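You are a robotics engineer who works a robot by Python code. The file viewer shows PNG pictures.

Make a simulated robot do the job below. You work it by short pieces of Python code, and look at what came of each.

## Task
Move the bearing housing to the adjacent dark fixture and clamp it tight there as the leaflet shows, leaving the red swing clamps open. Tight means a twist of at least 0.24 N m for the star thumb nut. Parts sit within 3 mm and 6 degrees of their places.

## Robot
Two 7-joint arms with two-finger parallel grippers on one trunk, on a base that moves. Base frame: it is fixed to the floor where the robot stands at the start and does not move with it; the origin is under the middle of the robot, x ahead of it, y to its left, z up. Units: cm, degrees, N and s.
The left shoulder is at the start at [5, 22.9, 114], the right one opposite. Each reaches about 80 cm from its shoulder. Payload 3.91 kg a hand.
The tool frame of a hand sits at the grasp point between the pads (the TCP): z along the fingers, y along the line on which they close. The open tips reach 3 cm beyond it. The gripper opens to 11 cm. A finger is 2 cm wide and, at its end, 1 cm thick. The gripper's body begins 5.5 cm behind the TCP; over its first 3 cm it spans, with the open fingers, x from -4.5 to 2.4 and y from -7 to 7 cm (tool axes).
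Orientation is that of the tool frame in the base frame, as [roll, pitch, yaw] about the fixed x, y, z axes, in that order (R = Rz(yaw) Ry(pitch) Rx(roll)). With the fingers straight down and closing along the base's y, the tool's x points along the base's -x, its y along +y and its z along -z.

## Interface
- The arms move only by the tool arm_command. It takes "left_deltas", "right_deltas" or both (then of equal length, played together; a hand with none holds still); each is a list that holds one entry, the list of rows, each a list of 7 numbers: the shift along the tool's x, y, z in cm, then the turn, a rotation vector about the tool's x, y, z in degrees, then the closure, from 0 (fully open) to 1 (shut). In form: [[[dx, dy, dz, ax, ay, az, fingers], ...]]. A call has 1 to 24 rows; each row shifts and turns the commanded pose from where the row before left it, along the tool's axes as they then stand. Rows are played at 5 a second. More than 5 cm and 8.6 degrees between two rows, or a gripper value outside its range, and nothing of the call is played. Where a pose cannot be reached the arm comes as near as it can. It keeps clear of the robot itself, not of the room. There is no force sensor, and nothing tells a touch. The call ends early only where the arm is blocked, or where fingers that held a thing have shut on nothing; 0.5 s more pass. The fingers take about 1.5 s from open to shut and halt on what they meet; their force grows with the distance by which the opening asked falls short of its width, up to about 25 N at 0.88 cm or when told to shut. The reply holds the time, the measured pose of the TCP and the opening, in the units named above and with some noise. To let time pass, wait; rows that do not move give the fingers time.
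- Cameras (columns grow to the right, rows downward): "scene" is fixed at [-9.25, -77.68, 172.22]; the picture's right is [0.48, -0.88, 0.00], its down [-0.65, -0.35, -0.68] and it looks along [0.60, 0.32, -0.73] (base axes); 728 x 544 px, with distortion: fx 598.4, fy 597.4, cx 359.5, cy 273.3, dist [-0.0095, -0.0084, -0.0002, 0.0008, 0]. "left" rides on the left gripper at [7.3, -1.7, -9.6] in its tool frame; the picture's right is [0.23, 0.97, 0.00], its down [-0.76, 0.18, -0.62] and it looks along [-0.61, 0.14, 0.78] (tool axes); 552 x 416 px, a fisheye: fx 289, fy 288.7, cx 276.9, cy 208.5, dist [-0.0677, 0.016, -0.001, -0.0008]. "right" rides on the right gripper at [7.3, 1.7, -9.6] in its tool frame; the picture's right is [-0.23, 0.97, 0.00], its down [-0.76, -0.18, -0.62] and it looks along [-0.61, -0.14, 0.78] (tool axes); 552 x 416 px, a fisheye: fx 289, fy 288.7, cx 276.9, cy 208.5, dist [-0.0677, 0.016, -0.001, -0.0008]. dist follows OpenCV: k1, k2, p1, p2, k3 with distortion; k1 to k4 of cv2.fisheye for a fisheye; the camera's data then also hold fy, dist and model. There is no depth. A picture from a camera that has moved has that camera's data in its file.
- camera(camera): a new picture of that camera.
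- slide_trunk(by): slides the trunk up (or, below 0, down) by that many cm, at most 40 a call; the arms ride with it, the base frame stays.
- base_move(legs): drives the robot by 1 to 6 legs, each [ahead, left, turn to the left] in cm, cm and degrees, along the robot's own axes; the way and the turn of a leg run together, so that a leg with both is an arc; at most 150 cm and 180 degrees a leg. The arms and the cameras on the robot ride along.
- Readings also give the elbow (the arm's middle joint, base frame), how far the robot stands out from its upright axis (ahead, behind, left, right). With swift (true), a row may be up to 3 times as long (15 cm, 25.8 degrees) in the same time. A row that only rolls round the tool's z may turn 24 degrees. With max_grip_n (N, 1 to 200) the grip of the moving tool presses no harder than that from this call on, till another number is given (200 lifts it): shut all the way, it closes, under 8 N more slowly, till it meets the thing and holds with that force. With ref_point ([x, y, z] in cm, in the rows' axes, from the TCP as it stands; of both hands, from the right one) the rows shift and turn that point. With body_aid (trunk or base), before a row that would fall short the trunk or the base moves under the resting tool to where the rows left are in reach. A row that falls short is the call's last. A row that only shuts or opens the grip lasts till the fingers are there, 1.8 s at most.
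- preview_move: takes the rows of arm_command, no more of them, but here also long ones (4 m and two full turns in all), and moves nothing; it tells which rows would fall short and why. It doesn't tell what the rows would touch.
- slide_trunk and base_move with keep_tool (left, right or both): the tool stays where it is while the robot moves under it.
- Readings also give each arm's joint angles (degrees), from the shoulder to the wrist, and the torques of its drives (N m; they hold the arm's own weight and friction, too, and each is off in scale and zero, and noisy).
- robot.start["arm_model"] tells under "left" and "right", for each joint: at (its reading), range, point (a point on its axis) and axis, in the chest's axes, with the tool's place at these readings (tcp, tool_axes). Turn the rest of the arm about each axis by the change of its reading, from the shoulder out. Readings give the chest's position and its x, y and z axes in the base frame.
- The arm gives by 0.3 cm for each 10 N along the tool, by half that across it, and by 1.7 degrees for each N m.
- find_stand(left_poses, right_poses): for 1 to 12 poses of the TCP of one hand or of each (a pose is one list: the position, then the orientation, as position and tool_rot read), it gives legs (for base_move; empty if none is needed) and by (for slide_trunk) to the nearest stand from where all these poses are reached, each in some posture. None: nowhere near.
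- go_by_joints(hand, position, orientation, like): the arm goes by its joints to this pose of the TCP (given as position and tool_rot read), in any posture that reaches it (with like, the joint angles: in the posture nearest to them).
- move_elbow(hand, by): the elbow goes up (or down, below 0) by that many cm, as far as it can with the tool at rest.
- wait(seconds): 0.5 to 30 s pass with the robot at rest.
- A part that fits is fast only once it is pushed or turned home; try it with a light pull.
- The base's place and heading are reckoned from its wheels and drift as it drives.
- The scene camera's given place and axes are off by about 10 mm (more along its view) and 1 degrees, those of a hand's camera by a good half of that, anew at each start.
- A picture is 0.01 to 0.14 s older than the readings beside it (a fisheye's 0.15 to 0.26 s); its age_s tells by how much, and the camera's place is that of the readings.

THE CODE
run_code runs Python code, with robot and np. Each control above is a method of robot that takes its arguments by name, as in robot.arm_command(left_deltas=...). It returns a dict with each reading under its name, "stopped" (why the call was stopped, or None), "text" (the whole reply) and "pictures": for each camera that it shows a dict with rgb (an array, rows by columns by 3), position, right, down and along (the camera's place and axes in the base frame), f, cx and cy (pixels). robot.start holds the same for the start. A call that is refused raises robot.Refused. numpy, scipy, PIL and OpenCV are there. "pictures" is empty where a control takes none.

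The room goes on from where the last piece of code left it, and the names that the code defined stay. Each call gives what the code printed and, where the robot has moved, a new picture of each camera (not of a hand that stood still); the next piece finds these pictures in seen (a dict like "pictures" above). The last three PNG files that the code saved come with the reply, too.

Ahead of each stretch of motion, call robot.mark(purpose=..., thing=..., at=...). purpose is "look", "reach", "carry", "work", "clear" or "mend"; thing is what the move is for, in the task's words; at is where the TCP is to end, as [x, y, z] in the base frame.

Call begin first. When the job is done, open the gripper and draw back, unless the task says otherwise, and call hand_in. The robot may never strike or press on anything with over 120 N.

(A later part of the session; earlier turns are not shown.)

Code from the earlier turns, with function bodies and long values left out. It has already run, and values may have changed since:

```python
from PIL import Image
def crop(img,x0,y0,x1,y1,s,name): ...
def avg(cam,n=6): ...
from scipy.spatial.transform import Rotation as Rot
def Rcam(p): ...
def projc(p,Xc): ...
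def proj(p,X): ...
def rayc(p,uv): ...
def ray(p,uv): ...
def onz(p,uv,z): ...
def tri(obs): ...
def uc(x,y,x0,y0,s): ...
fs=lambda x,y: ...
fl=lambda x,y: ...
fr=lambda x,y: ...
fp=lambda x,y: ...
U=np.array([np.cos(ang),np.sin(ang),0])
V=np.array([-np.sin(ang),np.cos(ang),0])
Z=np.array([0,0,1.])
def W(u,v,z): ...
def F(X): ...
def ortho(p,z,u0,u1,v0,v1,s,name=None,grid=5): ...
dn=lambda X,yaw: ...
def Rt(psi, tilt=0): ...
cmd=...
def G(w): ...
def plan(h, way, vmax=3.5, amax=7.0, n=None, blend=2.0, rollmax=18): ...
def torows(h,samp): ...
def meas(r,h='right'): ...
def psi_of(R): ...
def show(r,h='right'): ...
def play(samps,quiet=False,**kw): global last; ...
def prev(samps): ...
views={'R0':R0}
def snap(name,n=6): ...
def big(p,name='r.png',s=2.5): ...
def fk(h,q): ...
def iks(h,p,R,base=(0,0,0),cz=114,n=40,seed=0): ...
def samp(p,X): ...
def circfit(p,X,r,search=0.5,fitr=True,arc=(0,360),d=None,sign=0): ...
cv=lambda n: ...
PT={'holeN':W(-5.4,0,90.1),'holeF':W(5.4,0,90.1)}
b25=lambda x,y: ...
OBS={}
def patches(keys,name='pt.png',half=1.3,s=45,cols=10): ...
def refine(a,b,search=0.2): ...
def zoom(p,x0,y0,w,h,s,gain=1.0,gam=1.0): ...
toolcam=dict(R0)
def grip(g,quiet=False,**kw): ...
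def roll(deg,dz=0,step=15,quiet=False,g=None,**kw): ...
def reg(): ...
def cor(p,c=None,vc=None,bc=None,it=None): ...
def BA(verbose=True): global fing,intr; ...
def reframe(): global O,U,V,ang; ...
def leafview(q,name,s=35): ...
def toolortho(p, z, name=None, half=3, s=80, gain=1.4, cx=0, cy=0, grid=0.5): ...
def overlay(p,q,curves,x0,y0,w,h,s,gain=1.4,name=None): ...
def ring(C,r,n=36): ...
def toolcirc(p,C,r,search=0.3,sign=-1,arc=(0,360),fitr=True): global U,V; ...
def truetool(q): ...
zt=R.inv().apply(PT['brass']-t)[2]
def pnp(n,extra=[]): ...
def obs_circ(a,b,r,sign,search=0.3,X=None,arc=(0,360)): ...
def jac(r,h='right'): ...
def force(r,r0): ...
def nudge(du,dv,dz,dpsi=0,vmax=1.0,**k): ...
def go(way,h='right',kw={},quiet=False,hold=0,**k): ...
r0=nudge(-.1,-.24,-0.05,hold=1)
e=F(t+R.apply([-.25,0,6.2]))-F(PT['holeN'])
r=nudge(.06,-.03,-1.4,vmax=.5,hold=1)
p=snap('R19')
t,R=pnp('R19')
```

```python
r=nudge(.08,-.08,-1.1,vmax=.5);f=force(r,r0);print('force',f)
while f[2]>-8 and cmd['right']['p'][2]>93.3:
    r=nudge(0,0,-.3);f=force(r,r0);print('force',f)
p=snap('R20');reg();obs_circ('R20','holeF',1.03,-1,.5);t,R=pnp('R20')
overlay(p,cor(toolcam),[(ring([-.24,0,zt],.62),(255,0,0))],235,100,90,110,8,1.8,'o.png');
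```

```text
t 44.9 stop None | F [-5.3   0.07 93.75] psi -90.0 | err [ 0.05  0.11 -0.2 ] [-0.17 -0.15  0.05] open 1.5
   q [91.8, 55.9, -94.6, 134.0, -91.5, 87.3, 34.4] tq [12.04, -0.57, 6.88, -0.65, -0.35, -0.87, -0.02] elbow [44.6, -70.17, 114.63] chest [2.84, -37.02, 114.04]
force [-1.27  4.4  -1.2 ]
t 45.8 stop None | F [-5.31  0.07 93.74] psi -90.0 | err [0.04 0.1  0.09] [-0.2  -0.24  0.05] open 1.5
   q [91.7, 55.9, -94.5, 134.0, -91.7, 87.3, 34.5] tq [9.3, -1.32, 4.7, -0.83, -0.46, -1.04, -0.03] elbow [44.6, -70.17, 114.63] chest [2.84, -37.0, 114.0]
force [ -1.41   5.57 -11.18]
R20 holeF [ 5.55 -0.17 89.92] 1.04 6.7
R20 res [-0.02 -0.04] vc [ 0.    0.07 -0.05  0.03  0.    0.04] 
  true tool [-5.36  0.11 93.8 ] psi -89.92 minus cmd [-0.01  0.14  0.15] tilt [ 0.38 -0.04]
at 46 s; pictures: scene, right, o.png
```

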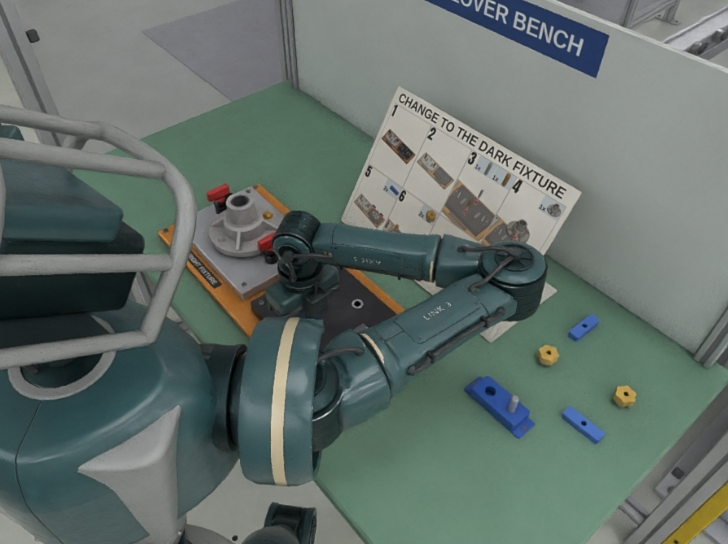

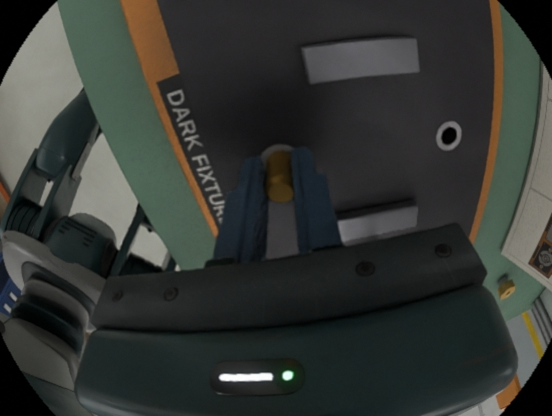

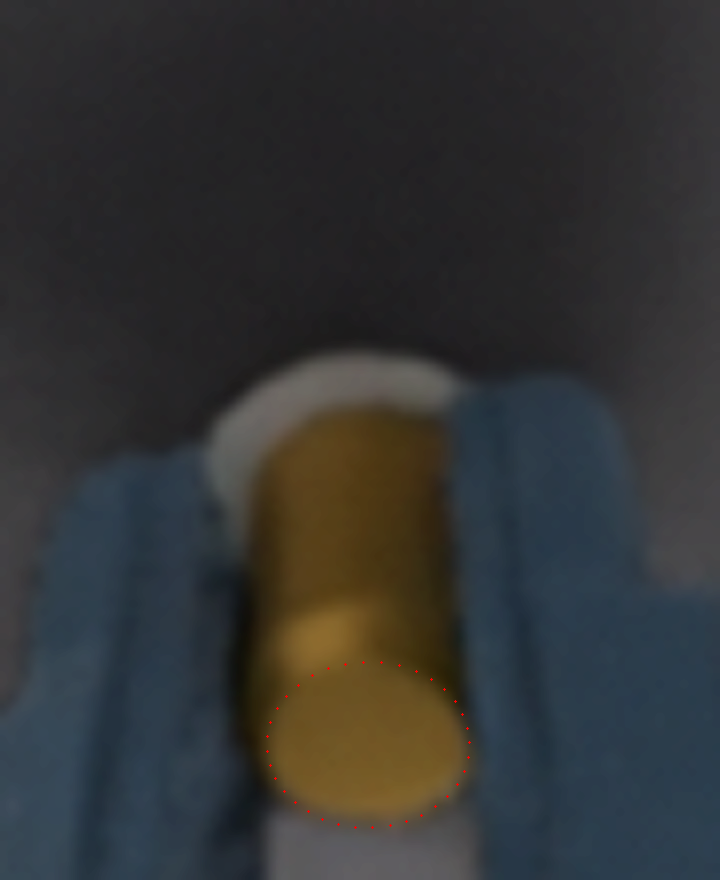

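```python
robot.mark(purpose='work',thing='brass locating pin',at=list(cmd['right']['p']))
r=nudge(.02,-.05,-.3);print('force',force(r,r0))
p=snap('R21');reg();obs_circ('R21','holeF',1.03,-1,.5);t,R=pnp('R21');print(toolcirc(p,[-.24,0,zt],.62,.1))
```

```text
t 46.7 stop None | F [-5.34  0.05 93.74] psi -90.0 | err [-0.01  0.13  0.39] [-0.18 -0.47  0.05] open 1.5
   q [91.6, 56.1, -94.5, 134.3, -92.0, 87.3, 34.6] tq [7.65, -1.65, 2.62, 0.89, 0.1, -0.94, 0.08] elbow [44.41, -70.01, 114.36] chest [2.83, -36.98, 114.0]
force [ -3.93   3.18 -16.34]
R21 holeF [ 5.64 -0.17 89.92] 1.04 6.7
R21 res [-0.06 -0.04] vc [-0.05  0.08 -0.08  0.04  0.02 -0.01] 
  true tool [-5.35  0.1  93.76] psi -90.00 minus cmd [-0.03  0.18  0.41] tilt [0.51 0.26]
(array([-0.2 , -0.02,  0.97]), np.float64(0.593643882195015), np.float64(2.1848297119140625))
at 47 s; pictures: scene
```

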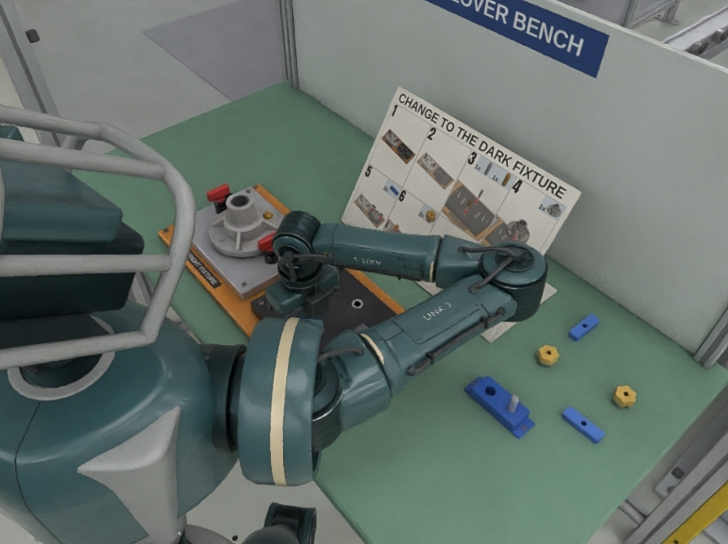

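```python
robot.mark(purpose='clear',thing='brass locating pin',at=list(cmd['right']['p']+6*Z))
c=cmd['right'];play({'right':[(c['p']+.45*Z,c['R'],G(3.4))]*3},quiet=True)
T=W(11.12,-31.52,92.6);robot.mark(purpose='reach',thing='steel locating pin',at=list(T))
c=cmd['right']['p']
go([(c+4.5*Z,None,None),(W(-2.5,-6,101),None,None),(W(9,-28,100),None,None),(T+4.5*Z,None,None),(T,None,G(3))],blend=1.5,hold=1)
p=snap('R22');reg()
obs_circ('R22','steel',.42,-1);obs_circ('R22','nut1',.42,1);obs_circ('R22','strap2',.45,1,.5)
t,R=pnp('R22');top=R.inv().apply(PT['steel']-t);print(top);toolortho(p,top[2],'o.png');
```

```text
t 51.1 stop None | F [ 11.11 -31.44  92.69] psi -89.9 | err [-0.01  0.08  0.09] [ 0.3  -0.33  0.15] open 2.97
   q [91.9, 121.5, -95.9, 121.2, -92.8, 86.5, -43.8] tq [-0.56, -0.23, 6.87, 0.58, -0.06, 0.08, 0.07] elbow [15.5, -86.58, 113.29] chest [2.88, -36.96, 114.0]
R22 steel [ 11.22 -31.46  91.44] 0.41 4.2
R22 nut1 [ 24.43 -28.47  88.47] 0.42 7.3
R22 strap2 [ 35.32 -28.55  87.07] 0.43 4.6
R22 res [-0.06 -0.11  0.08  0.32 -0.08 -0.3 ] vc [-0.03  0.07 -0.09  0.04  0.02  0.12] 
  true tool [ 11.19 -31.51  92.59] psi -89.77 minus cmd [ 0.07  0.01 -0.01] tilt [0.13 0.41]
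[0.16 0.   1.15]
at 51 s; pictures: scene, right, o.png
```

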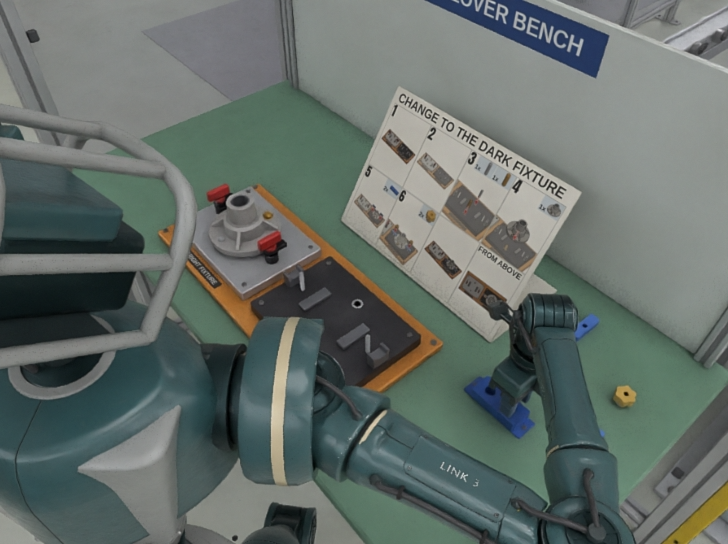

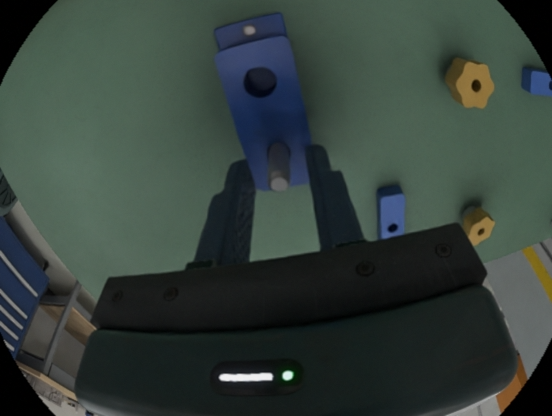

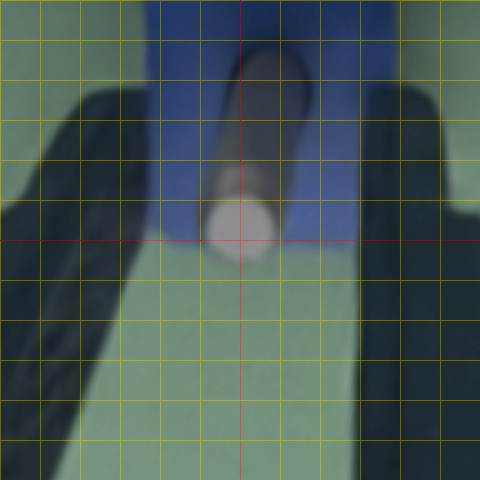

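```python
def chain(*parts,hold=0):
    sv=dict(cmd['right']);out=[]
    for way,k in parts:
        s=plan('right',way,**k);out+=s;cmd['right']=dict(p=s[-1][0],R=s[-1][1],g=s[-1][2])
    cmd['right']=sv;return out+[out[-1]]*hold
def creep(s,d):
    p,R,g=s[-1];return s+[(p+Z*x,R,g) for x in np.cumsum(d)]
obs_circ('R22','nut2',.42,1);obs_circ('R22','strap1',.45,1)
grip(1);p=snap('R23');reg();zt=top[2];print(toolcirc(p,[.16,0,zt],.41,.15))
hf=F(PT['holeF']);T=W(5.40,-.30,97.5)
robot.mark(purpose='carry',thing='steel locating pin',at=list(T-3.6*Z))
c=cmd['right']['p']
s=creep(chain(([(c+Z*3.0,None,None)],dict(vmax=1,n=4)),([(c+Z*6,None,None),(W(10,-22,102.5),None,None),(W(6,-4,102),None,None),(T,None,None)],dict(blend=1.5))),[-.4,-.2,0])
r0=play({'right':s})
p=snap('R24');reg();big(p);print(toolcirc(p,[.16,0,zt],.41,.15))
obs_circ('R24','holeF',1.03,-1,.4,arc=(-20,190));obs_circ('R24','holeN',1.22,-1,.4,arc=(-60,150))
t,R=pnp('R24');e=F(t+R.apply([.13,0,6.4]))-hf;print(e)
overlay(p,cor(toolcam),[(ring([.16,0,zt],.41),(255,0,0)),(ring([.13,0,zt+5],.55),(0,255,0))],235,100,90,110,8,1.8,'o.png');
```

```text
R22 nut2 [ 27.41 -41.61  88.38] 0.4 6.6
R22 strap1 [ 18.61 -40.02  87.07] 0.43 6.8
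t 51.8 stop None | F [ 11.06 -31.51  92.59] psi -89.9 | err [-0.06  0.01 -0.01] [ 0.3  -0.33  0.15] open 1.09
   q [91.9, 121.5, -95.7, 121.3, -92.7, 86.6, -43.8] tq [-0.34, 0.07, 6.56, 0.56, -0.06, 0.05, 0.02] elbow [15.45, -86.51, 113.19] chest [2.88, -36.96, 114.0]
(array([0.12, 0.02, 1.15]), np.float64(0.41599671977716934), np.float64(4.8537068367004395))
t 55.9 stop None | F [ 5.44 -0.4  96.7 ] psi -90.0 | err [ 0.04 -0.1  -0.2 ] [ 0.11 -0.26  0.05] open 1.09
   q [87.9, 64.5, -84.0, 119.2, -88.9, 93.8, 11.0] tq [12.41, 0.02, 7.11, 0.47, -0.1, -0.03, 0.07] elbow [42.15, -73.93, 113.65] chest [2.73, -36.87, 113.91]
(array([ 0.09, -0.01,  1.15]), np.float64(0.39973390848824125), np.float64(2.782808303833008))
R24 holeF [ 5.47 -0.09 89.92] 1.02 6.5
R24 holeN [-5.29 -0.1  89.92] 1.23 6.2
R24 res [ 0.09 -0.05 -0.12  0.04] vc [ 0.04  0.04  0.07  0.01  0.01 -0.01] 
  true tool [ 5.39 -0.39 96.71] psi -90.00 minus cmd [-0.01 -0.09 -0.19] tilt [0.09 0.24]
[-0.09 -0.18  0.39]
at 56 s; pictures: scene, right, r.png, o.png
```

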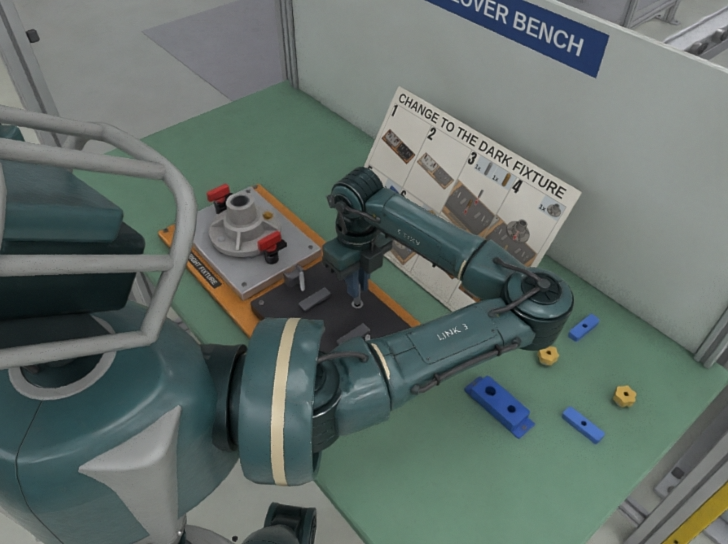

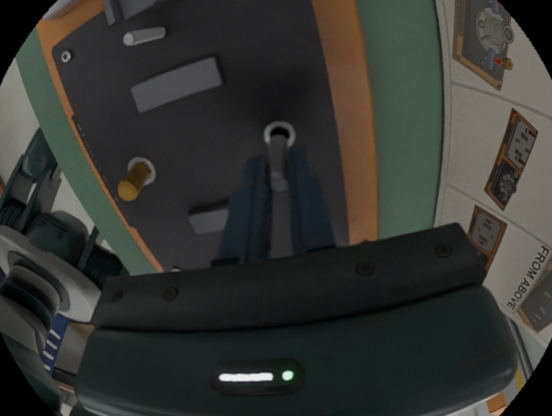

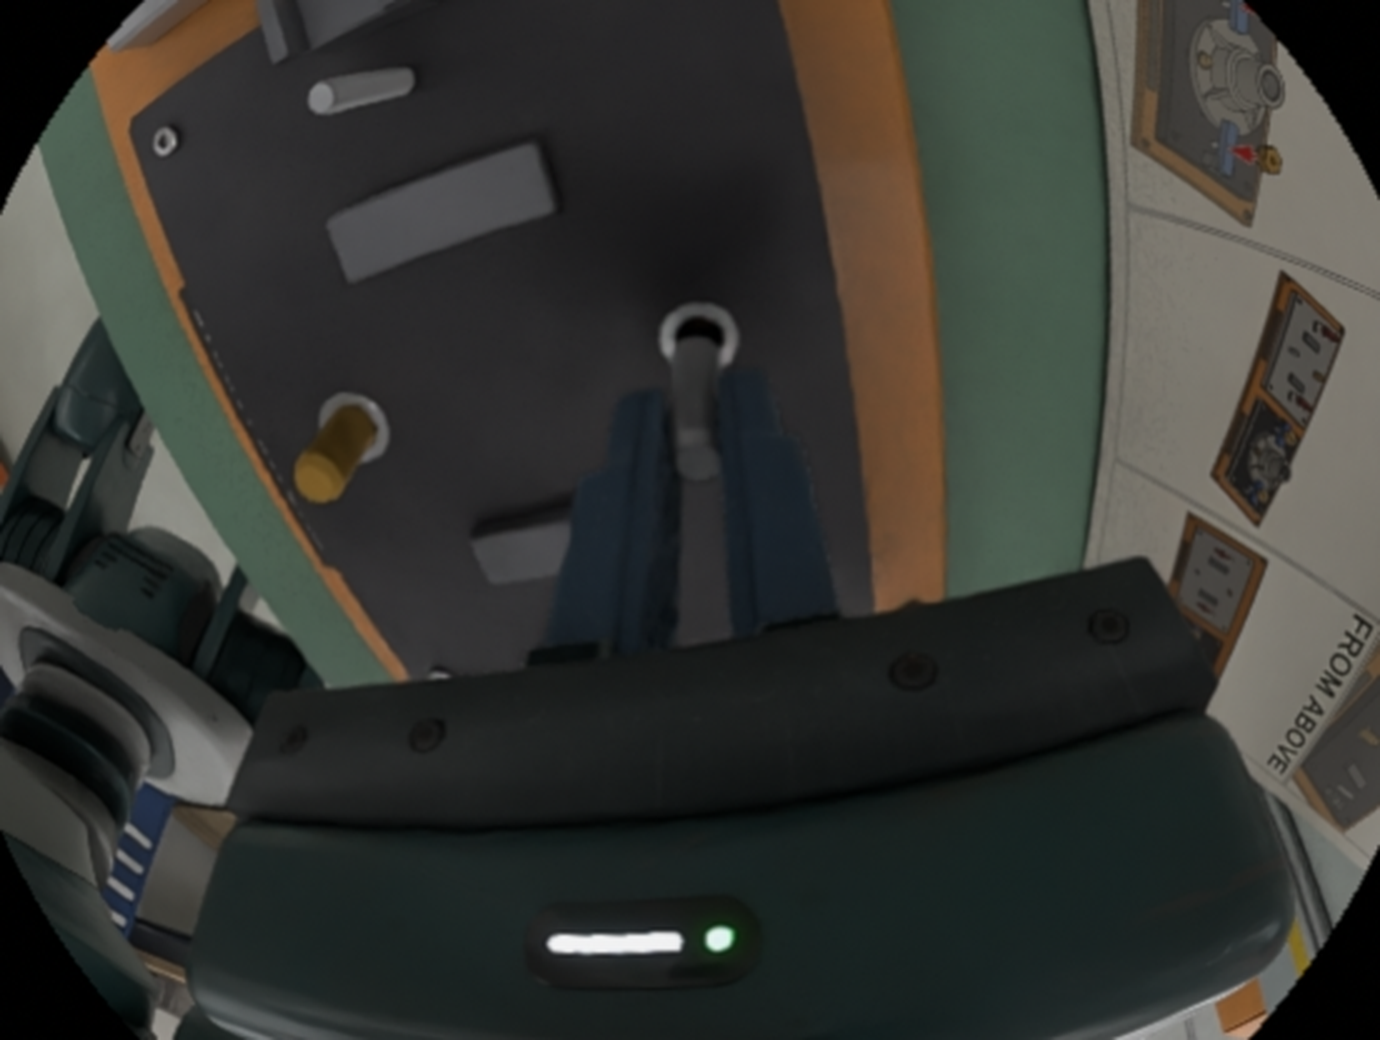

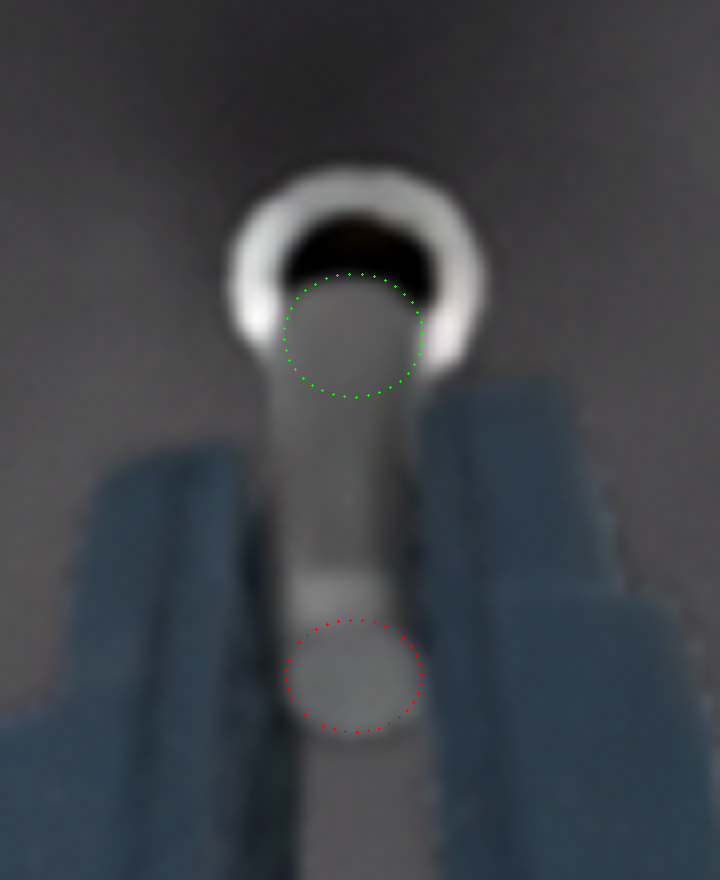

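```python
def steps(l,quiet=False,**kw):
    c=cmd['right'];p=c['p'].copy();R=c['R'];s=[]
    for d in l:
        p=p+d[0]*U+d[1]*V+d[2]*Z
        if len(d)>3: R=Rot.from_euler('z',d[3],degrees=True)*R
        s.append((p,R,c['g']))
    return play({'right':s},quiet=quiet,**kw)
r=steps([(.07,.15,-.1),(0,0,-.15),(0,0,-.2),(0,0,-.25),(0,0,-.25)]);f=force(r,r0);print(f)
if f[2]>-5:
    r=nudge(0,0,-1.8,vmax=.6);f=force(r,r0);print(f)
p=snap('R25');reg();obs_circ('R25','holeN',1.22,-1,.4,arc=(-60,150));t,R=pnp('R25');print(toolcirc(p,[.1,0,zt],.41,.1))
overlay(p,cor(toolcam),[(ring([.1,0,zt],.41),(255,0,0))],235,100,90,110,8,1.8,'o.png');
```

```text
t 57.2 stop None | F [ 5.47 -0.21 95.98] psi -90.0 | err [ 0.   -0.06  0.03] [ 0.02 -0.22  0.05] open 1.09
   q [86.9, 64.1, -84.5, 118.6, -90.0, 93.0, 10.8] tq [12.17, 0.91, 6.66, -0.44, -0.09, -0.38, -0.05] elbow [42.35, -73.82, 113.46] chest [2.71, -36.88, 113.91]
[ 0.45  1.49 -2.07]
t 58.5 stop None | F [ 5.49 -0.19 94.12] psi -89.9 | err [ 0.02 -0.04 -0.03] [-0.28  0.11  0.15] open 1.09
   q [84.8, 63.9, -85.6, 118.3, -92.1, 91.2, 10.7] tq [13.43, -0.74, 7.84, -0.2, -0.3, -1.23, -0.01] elbow [42.41, -73.79, 112.62] chest [2.69, -36.9, 113.91]
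[ 0.38  6.14 -0.76]
R25 holeN [-5.25 -0.1  89.92] 1.23 6.0
R25 res [-0.03  0.  ] vc [-0.03  0.03  0.02  0.01  0.01 -0.06] 
  true tool [ 5.48 -0.18 94.1 ] psi -90.04 minus cmd [ 0.01 -0.03 -0.05] tilt [ 0.12 -0.22]
(array([ 0.14, -0.  ,  1.15]), np.float64(0.4150825660013758), np.float64(2.2581849098205566))
at 59 s; pictures: scene, right, o.png
```

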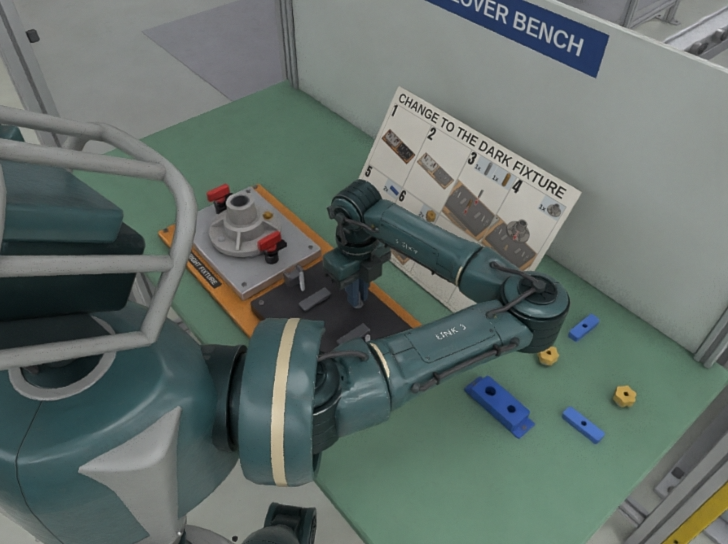

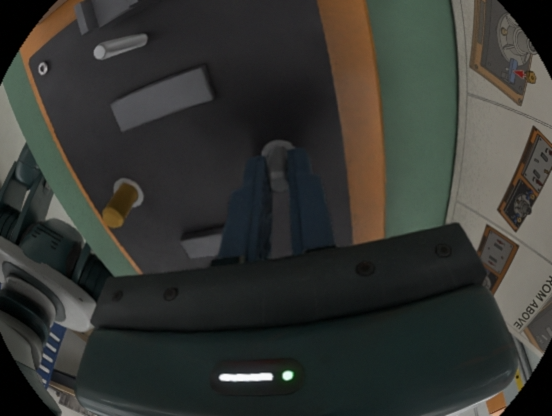

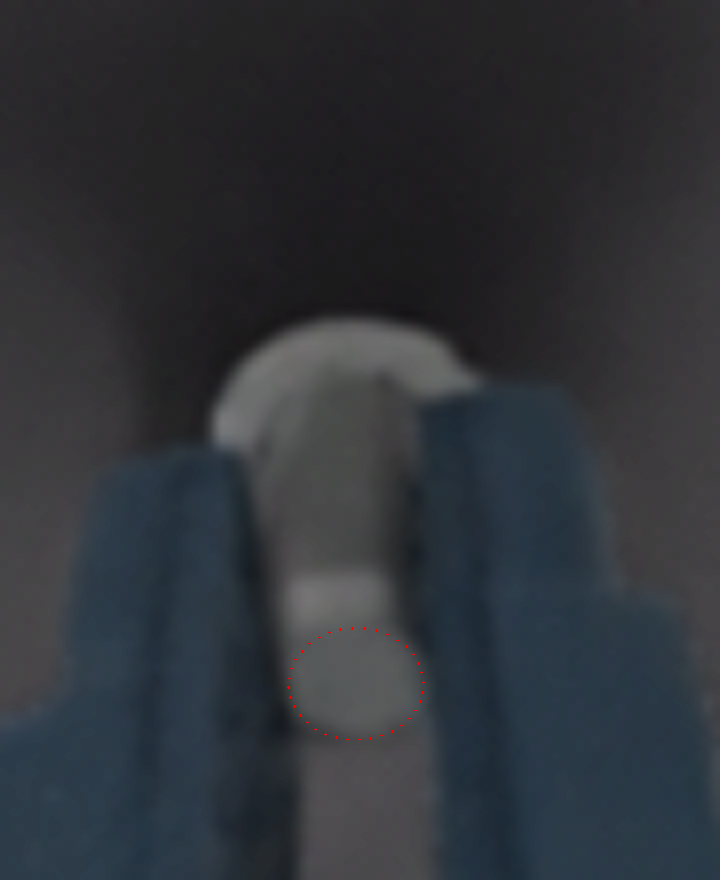

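```python
robot.mark(purpose='work',thing='steel locating pin',at=list(cmd['right']['p']-.2*Z))
r=steps([(0,-.1,-.2),(0,0,-.25),(0,0,-.2)]);print(force(r,r0))
p=snap('R26');reg();obs_circ('R26','holeN',1.22,-1,.4,arc=(-60,150));t,R=pnp('R26');print(toolcirc(p,[.1,0,zt],.41,.1))
# housing geometry from the views so far
cen=np.mean([PT[k] for k in ['bNR','bFR','bNL','bFL']],0);print('bright centre',F(cen))
ob=[]
for n in ['R1','R5','R8','R9','R10','S0']:
    q=cv(n);X=cen*[1,1,0]+99.3*Z;C,rr,s=circfit(q,X,1.72,.5,sign=1);ob.append((q,proj(q,C)[0]));print(n,F(C),rr,s)
X,e=tri(ob);print(F(X),e);HT=X
ims=[ortho(cv(n),91.6,-9,9,19,37,36,grid=1) for n in ['R1','R9','R5','R8']]
Image.fromarray(np.vstack([np.hstack(ims[:2]),np.hstack(ims[2:])])).save('o.png')
```

```text
t 59.3 stop None | F [ 5.48 -0.22 94.09] psi -89.9 | err [0.01 0.03 0.59] [ 0.06 -0.13  0.15] open 1.09
   q [84.6, 64.1, -85.5, 118.5, -92.4, 90.8, 10.5] tq [6.91, 0.39, 3.06, -0.35, -0.44, -1.14, 0.0] elbow [42.06, -73.56, 112.59] chest [2.74, -36.92, 114.09]
[  1.24   5.6  -17.98]
R26 holeN [-5.24 -0.25 89.92] 1.23 6.0
R26 res [-0.07 -0.05] vc [-0.02  0.13 -0.01  0.03  0.   -0.21] 
  true tool [ 5.52 -0.21 94.04] psi -90.08 minus cmd [0.05 0.04 0.54] tilt [0.26 0.16]
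(array([ 0.09, -0.01,  1.15]), np.float64(0.3839416599483367), np.float64(2.6153671741485596))
bright centre [-0.02 28.03 90.08]
R1 [ 0.05 28.33 99.3 ] 1.606212679180593 5.579744815826416
R5 [-0.43 28.61 99.3 ] 1.7053953804923472 5.424215793609619
R8 [ 0.41 27.41 99.3 ] 1.7061946039768943 4.749542713165283
R9 [ 0.12 27.73 99.3 ] 1.7518778547984608 5.230431079864502
R10 [ 0.61 27.67 99.3 ] 1.5725077192597046 5.6414361000061035
S0 [-0.39 27.38 99.3 ] 1.6257092737279137 7.411411762237549
[ 0.01 28.08 98.75] [array([-2.5, -0. ]), array([ 1.4, -0.5]), array([-1. , -0.8]), array([-0.7, -0.8]), array([0.3, 0.7]), array([ 0.2, -0.5])]
at 59 s; pictures: scene, o.png
```

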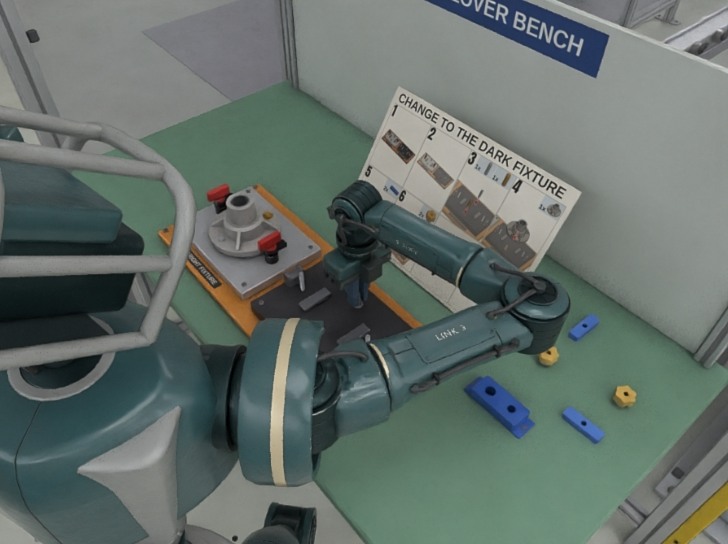

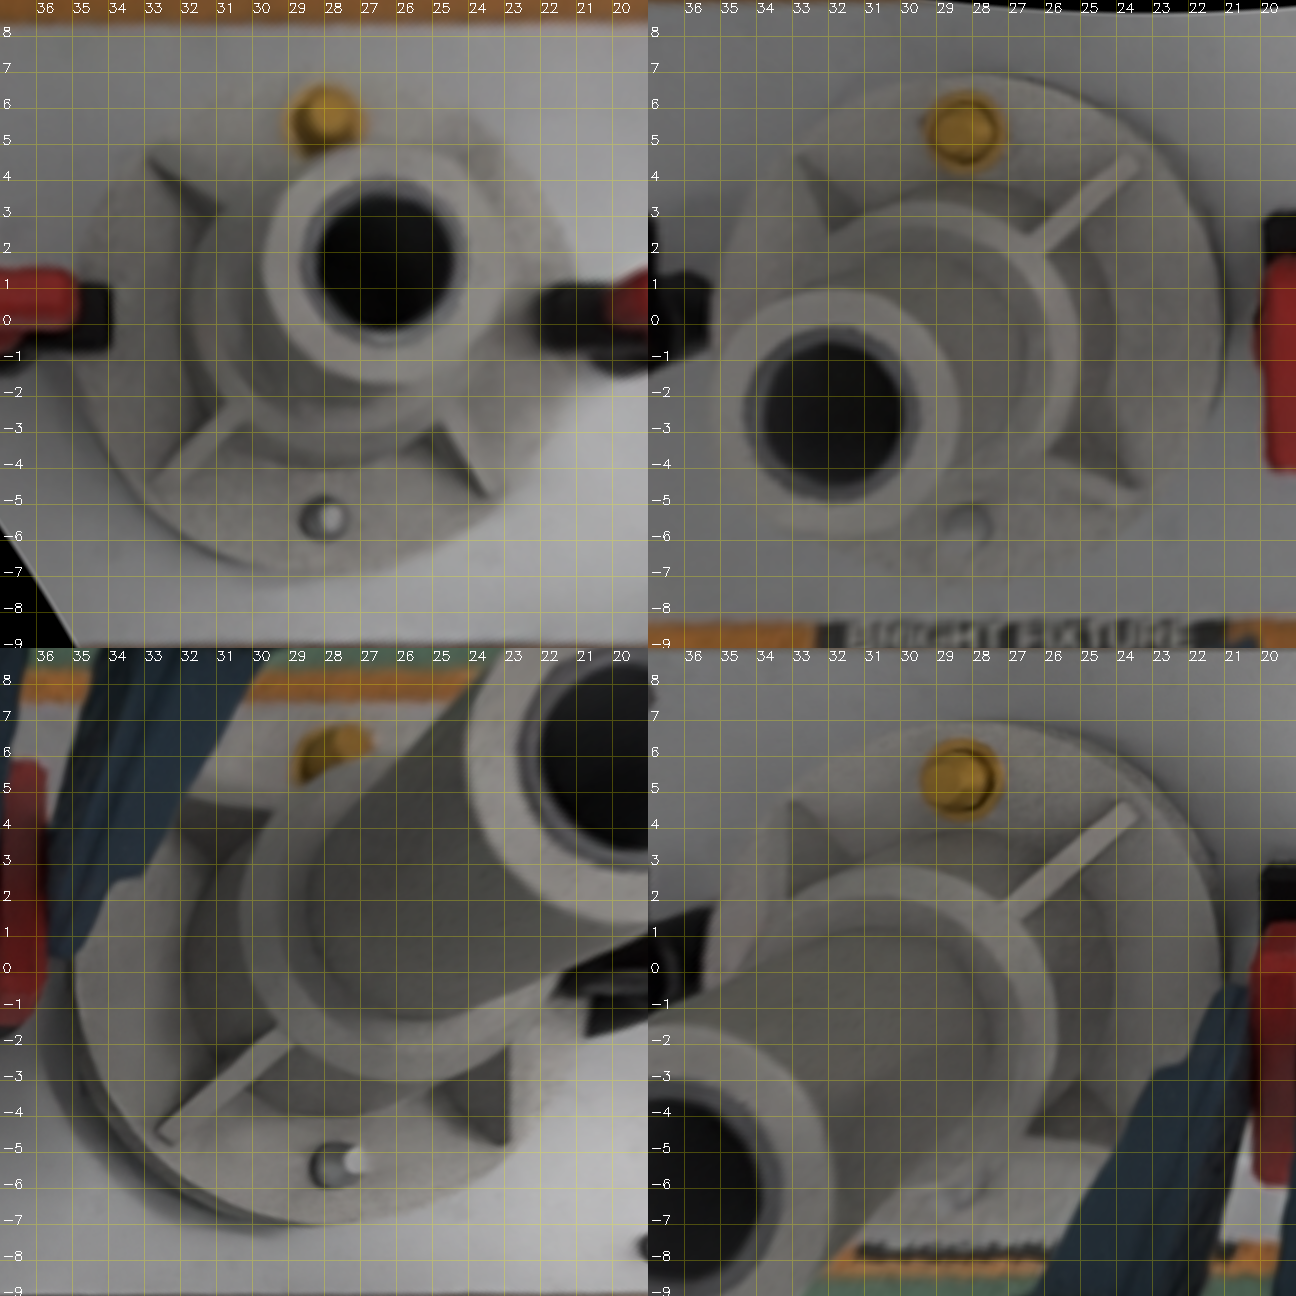

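```python
robot.mark(purpose='clear',thing='steel locating pin',at=list(cmd['right']['p']+6*Z))
c=cmd['right'];play({'right':[(c['p']+.6*Z,c['R'],G(3.2))]*3},quiet=True)
T=W(0,28.05,98.3);robot.mark(purpose='reach',thing='bearing housing',at=list(T))
c=cmd['right']['p']
s=chain(([(c+4.5*Z,None,G(4)),(W(4,6,103.5),None,G(6)),(W(0.5,24,105.5),None,G(7.5)),(T+4.5*Z,None,None),(T,None,None)],dict(blend=1.5)),hold=1)
prev({'right':s});rfree=play({'right':s})
p=snap('R27');reg();big(p)
```

```text
every row is in reach
t 63.2 stop None | F [-0.09 28.13 98.19] psi -90.0 | err [-0.09  0.08 -0.11] [ 0.28 -0.11  0.05] open 7.47
   q [91.5, 8.5, -86.0, 60.2, -90.9, 94.2, 8.1] tq [21.23, 0.58, 6.68, 0.36, -0.16, -0.06, 0.06] elbow [46.13, -44.8, 114.97] chest [2.71, -36.91, 114.07]
at 63 s; pictures: scene, right, r.png
```

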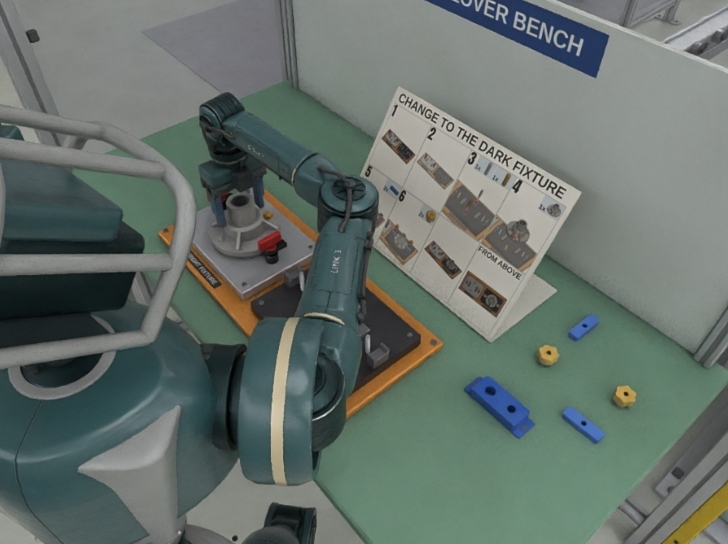

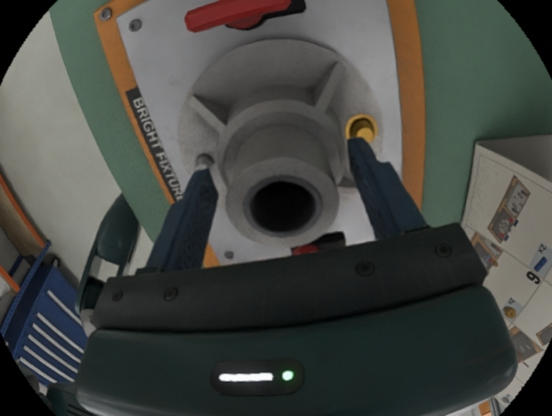

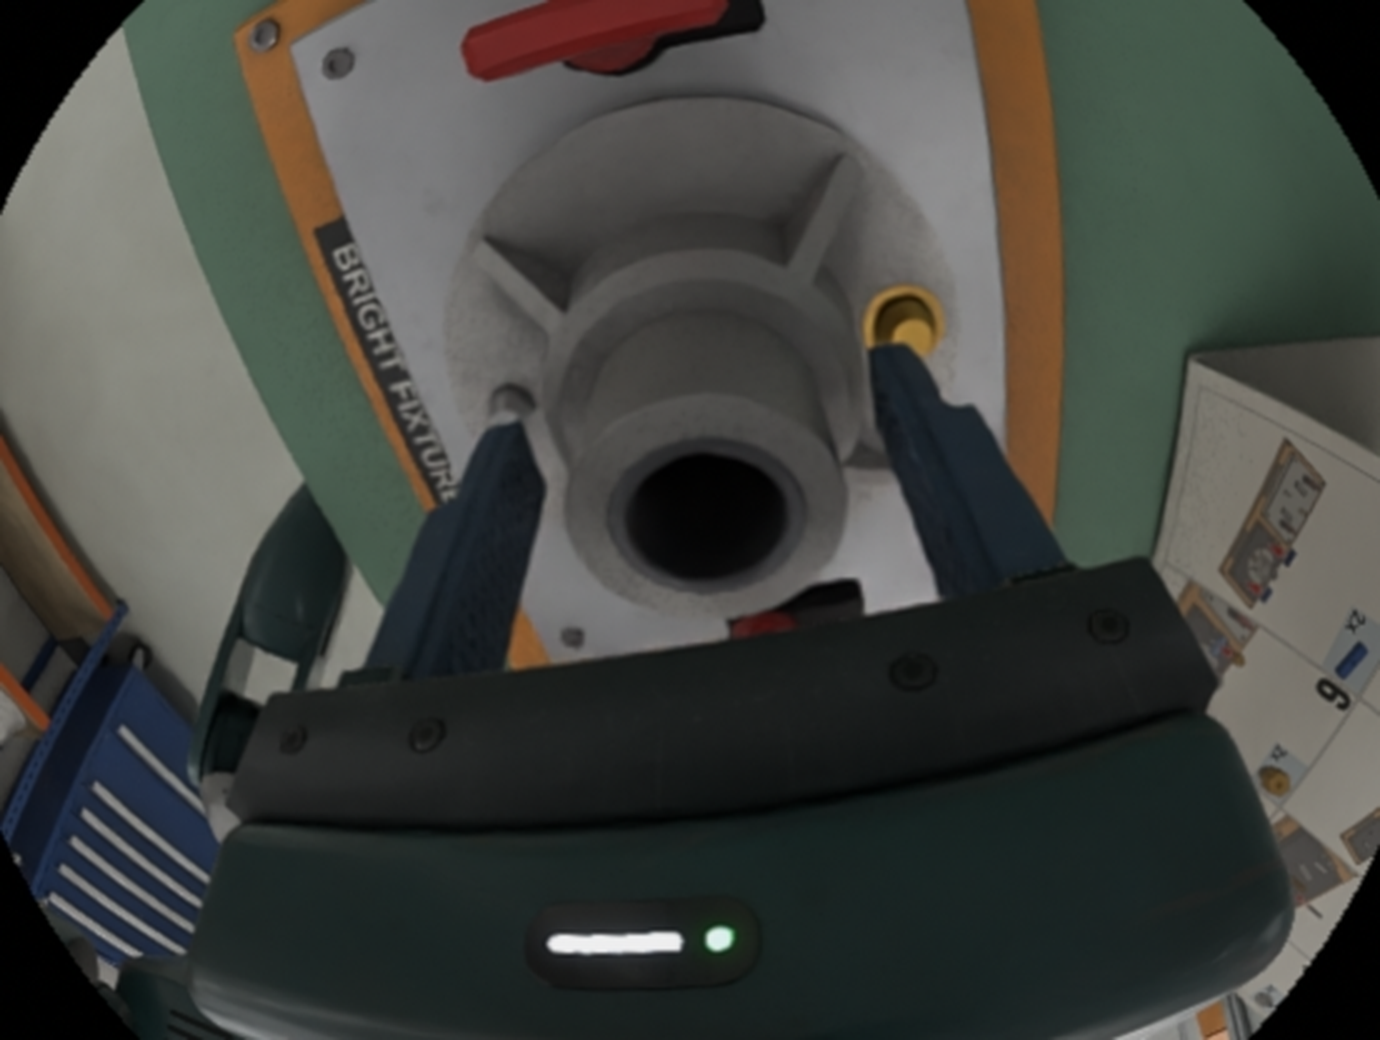

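```python
for k,xy in dict(bNL=(338,63),oNL=(263,35),bNR=(572,637)).items(): OBS[('R27',k)]=b25(*xy)
t,R=pnp('R27');hc=R.inv().apply(W(0,28.05,98.8)-t);print('hub top in tool',hc)
p=views['R27']
print(toolcirc(p,hc,1.5,.3,sign=1),toolcirc(p,hc,1.9,.3,sign=1),toolcirc(p,hc+[0,5.4,7.15],1.17,.3,sign=0,arc=(-60,130)))
if abs(hc[0])<.3:
    grip(1);p=snap('R28');reg()
    for k in ['bNL','oNL','bNR']: OBS[('R28',k)]=OBS[('R27',k)];refine('R28',k);refine('R27',k)
    pnp('R27');tH,RH=pnp('R28');hc=RH.inv().apply(W(0,28.05,98.8)-tH);print('hub top in tool',hc)
    print(toolcirc(p,hc,1.5,.3,sign=1),toolcirc(p,hc,1.9,.3,sign=1),toolcirc(p,hc+[0,5.4,7.15],1.17,.3,sign=0,arc=(-60,130)))
    toolortho(p,hc[2]+7.15,'o.png',half=8,s=70,grid=1)
```

```text
R27 res [-0.59 -0.25  0.48  0.14  0.08  0.22] vc [-0.12  0.11  0.23 -0.04  0.07  0.1 ] 
  true tool [-0.03 28.19 98.48] psi -89.83 minus cmd [-0.03  0.14  0.18] tilt [0.03 0.27]
hub top in tool [-0.14  0.03 -0.32]
(array([-0.19,  0.07, -0.32]), np.float64(1.4557204737910243), np.float64(4.30289888381958)) (array([-0.21,  0.08, -0.32]), np.float64(1.818914975934109), np.float64(3.8054494857788086)) (array([-0.29,  5.55,  6.83]), np.float64(0.8271404712523406), np.float64(8.913910865783691))
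t 64.5 stop None | F [ 0.09 28.04 98.22] psi -90.1 | err [ 0.09 -0.01 -0.08] [ 0.34 -0.24 -0.05] open 4.93
   q [91.6, 8.6, -86.0, 60.2, -90.9, 94.2, 8.1] tq [21.19, 0.5, 6.24, 0.52, -0.07, -0.04, 0.03] elbow [45.95, -44.91, 114.67] chest [2.72, -36.92, 114.07]
R27 res [ 0.25 -0.75 -0.39  0.78 -0.08  0.16] vc [-0.14  0.12  0.22  0.02  0.15  0.26] 
  true tool [-0.05 28.2  98.47] psi -89.66 minus cmd [-0.05  0.15  0.17] tilt [-0.07  0.3 ]
R28 res [ 0.29 -0.29 -0.62  0.71  0.05 -0.79] vc [-0.25  0.37 -0.42  0.34 -0.    0.8 ] 
  true tool [-0.11 28.34 97.84] psi -89.14 minus cmd [-0.11  0.29 -0.46] tilt [-0.02  0.57]
hub top in tool [-0.28  0.1  -0.97]
(array([ 0.17,  0.09, -0.97]), np.float64(1.4098314646154226), np.float64(4.334501266479492)) (array([-0.22, -0.3 , -0.97]), np.float64(1.9047450468710267), np.float64(1.8751344680786133)) (array([-0.1 ,  5.36,  6.18]), np.float64(0.8463946032758815), np.float64(8.459843635559082))
at 65 s; pictures: scene, right, o.png
```

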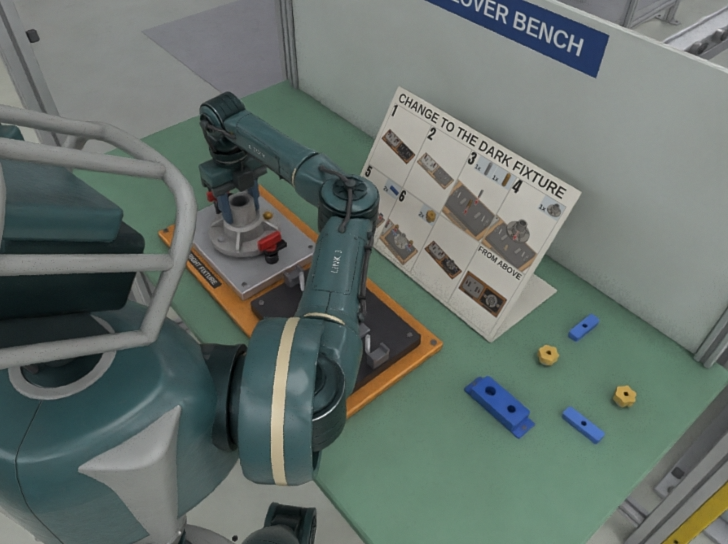

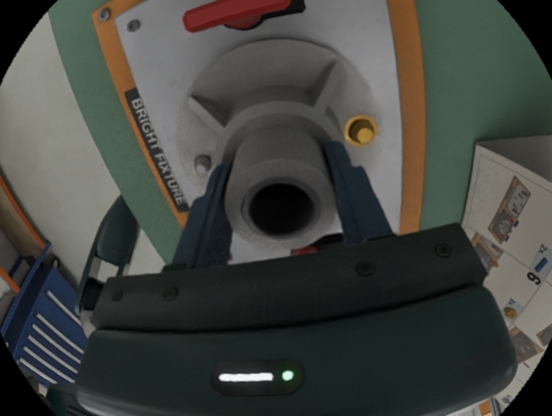

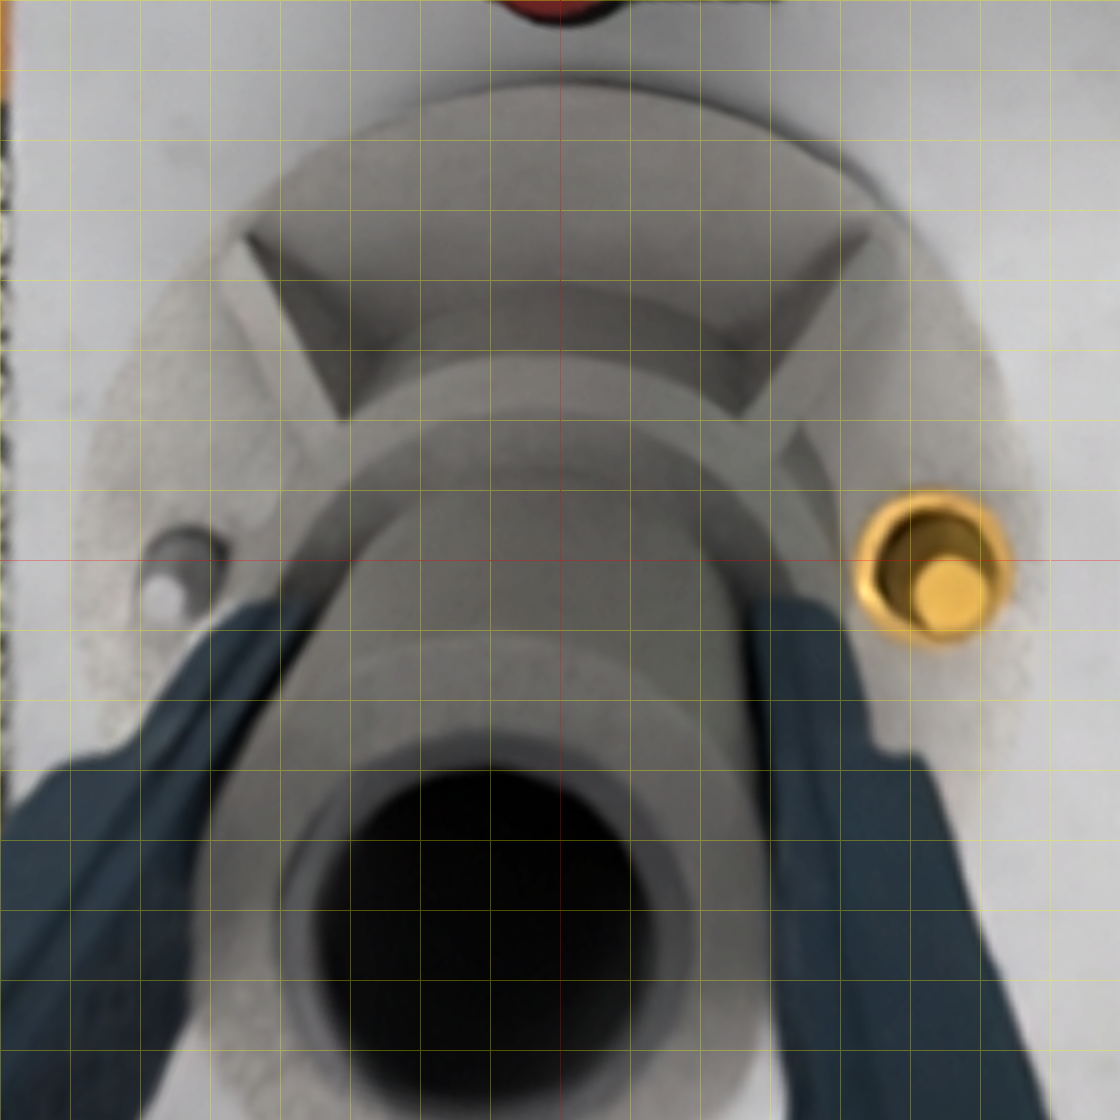

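```python
def hous(p):
    a=toolcirc(p,[-.17,5.4,6.27],.85,.25,sign=1);b=toolcirc(p,[-.17,-5.42,6.27],.65,.25,sign=0);c=toolcirc(p,[-.17,0,-.55],1.43,.3,sign=1)
    print('brass',a[0],round(a[1],2),'steel',b[0],round(b[1],2),'bore',c[0],round(c[1],2));return a[0],b[0],c[0]
for k in ['bNL','oNL','bNR']: del OBS[('R28',k)],OBS[('R27',k)]
h0=hous(views['R28'])
robot.mark(purpose='carry',thing='bearing housing',at=list(W(0.08,-0.2,98.2)))
c=cmd['right']['p']
s=chain(([(c+2.2*Z,None,None),(c+4*Z,None,None),(c+7*Z,Rt(-78),None)],dict(vmax=.9,amax=6)))
rl=play({'right':s});print(force(rl,rfree))
p=snap('R29');reg();h1=hous(p);big(p)
```

```text
brass [-0.25  5.42  6.27] 0.93 steel [-0.21 -5.42  6.27] 0.68 bore [-0.16  0.02 -0.55] 1.47
t 66.9 stop None | F [ -0.1   28.14 105.26] psi -78.2 | err [-0.1   0.09 -0.04] [ 0.3  -0.05 -0.15] open 4.93
   q [98.0, 7.0, -83.0, 56.7, -87.7, 100.5, -5.0] tq [27.81, 1.22, 9.15, -0.14, -0.03, 0.04, -0.04] elbow [45.68, -44.53, 118.45] chest [2.92, -36.86, 113.92]
[-0.03 -0.8  11.91]
brass [-0.31  5.48  6.27] 0.76 steel [-0.21 -5.43  6.27] 0.61 bore [-0.16  0.01 -0.55] 1.47
at 67 s; pictures: scene, right, r.png
```

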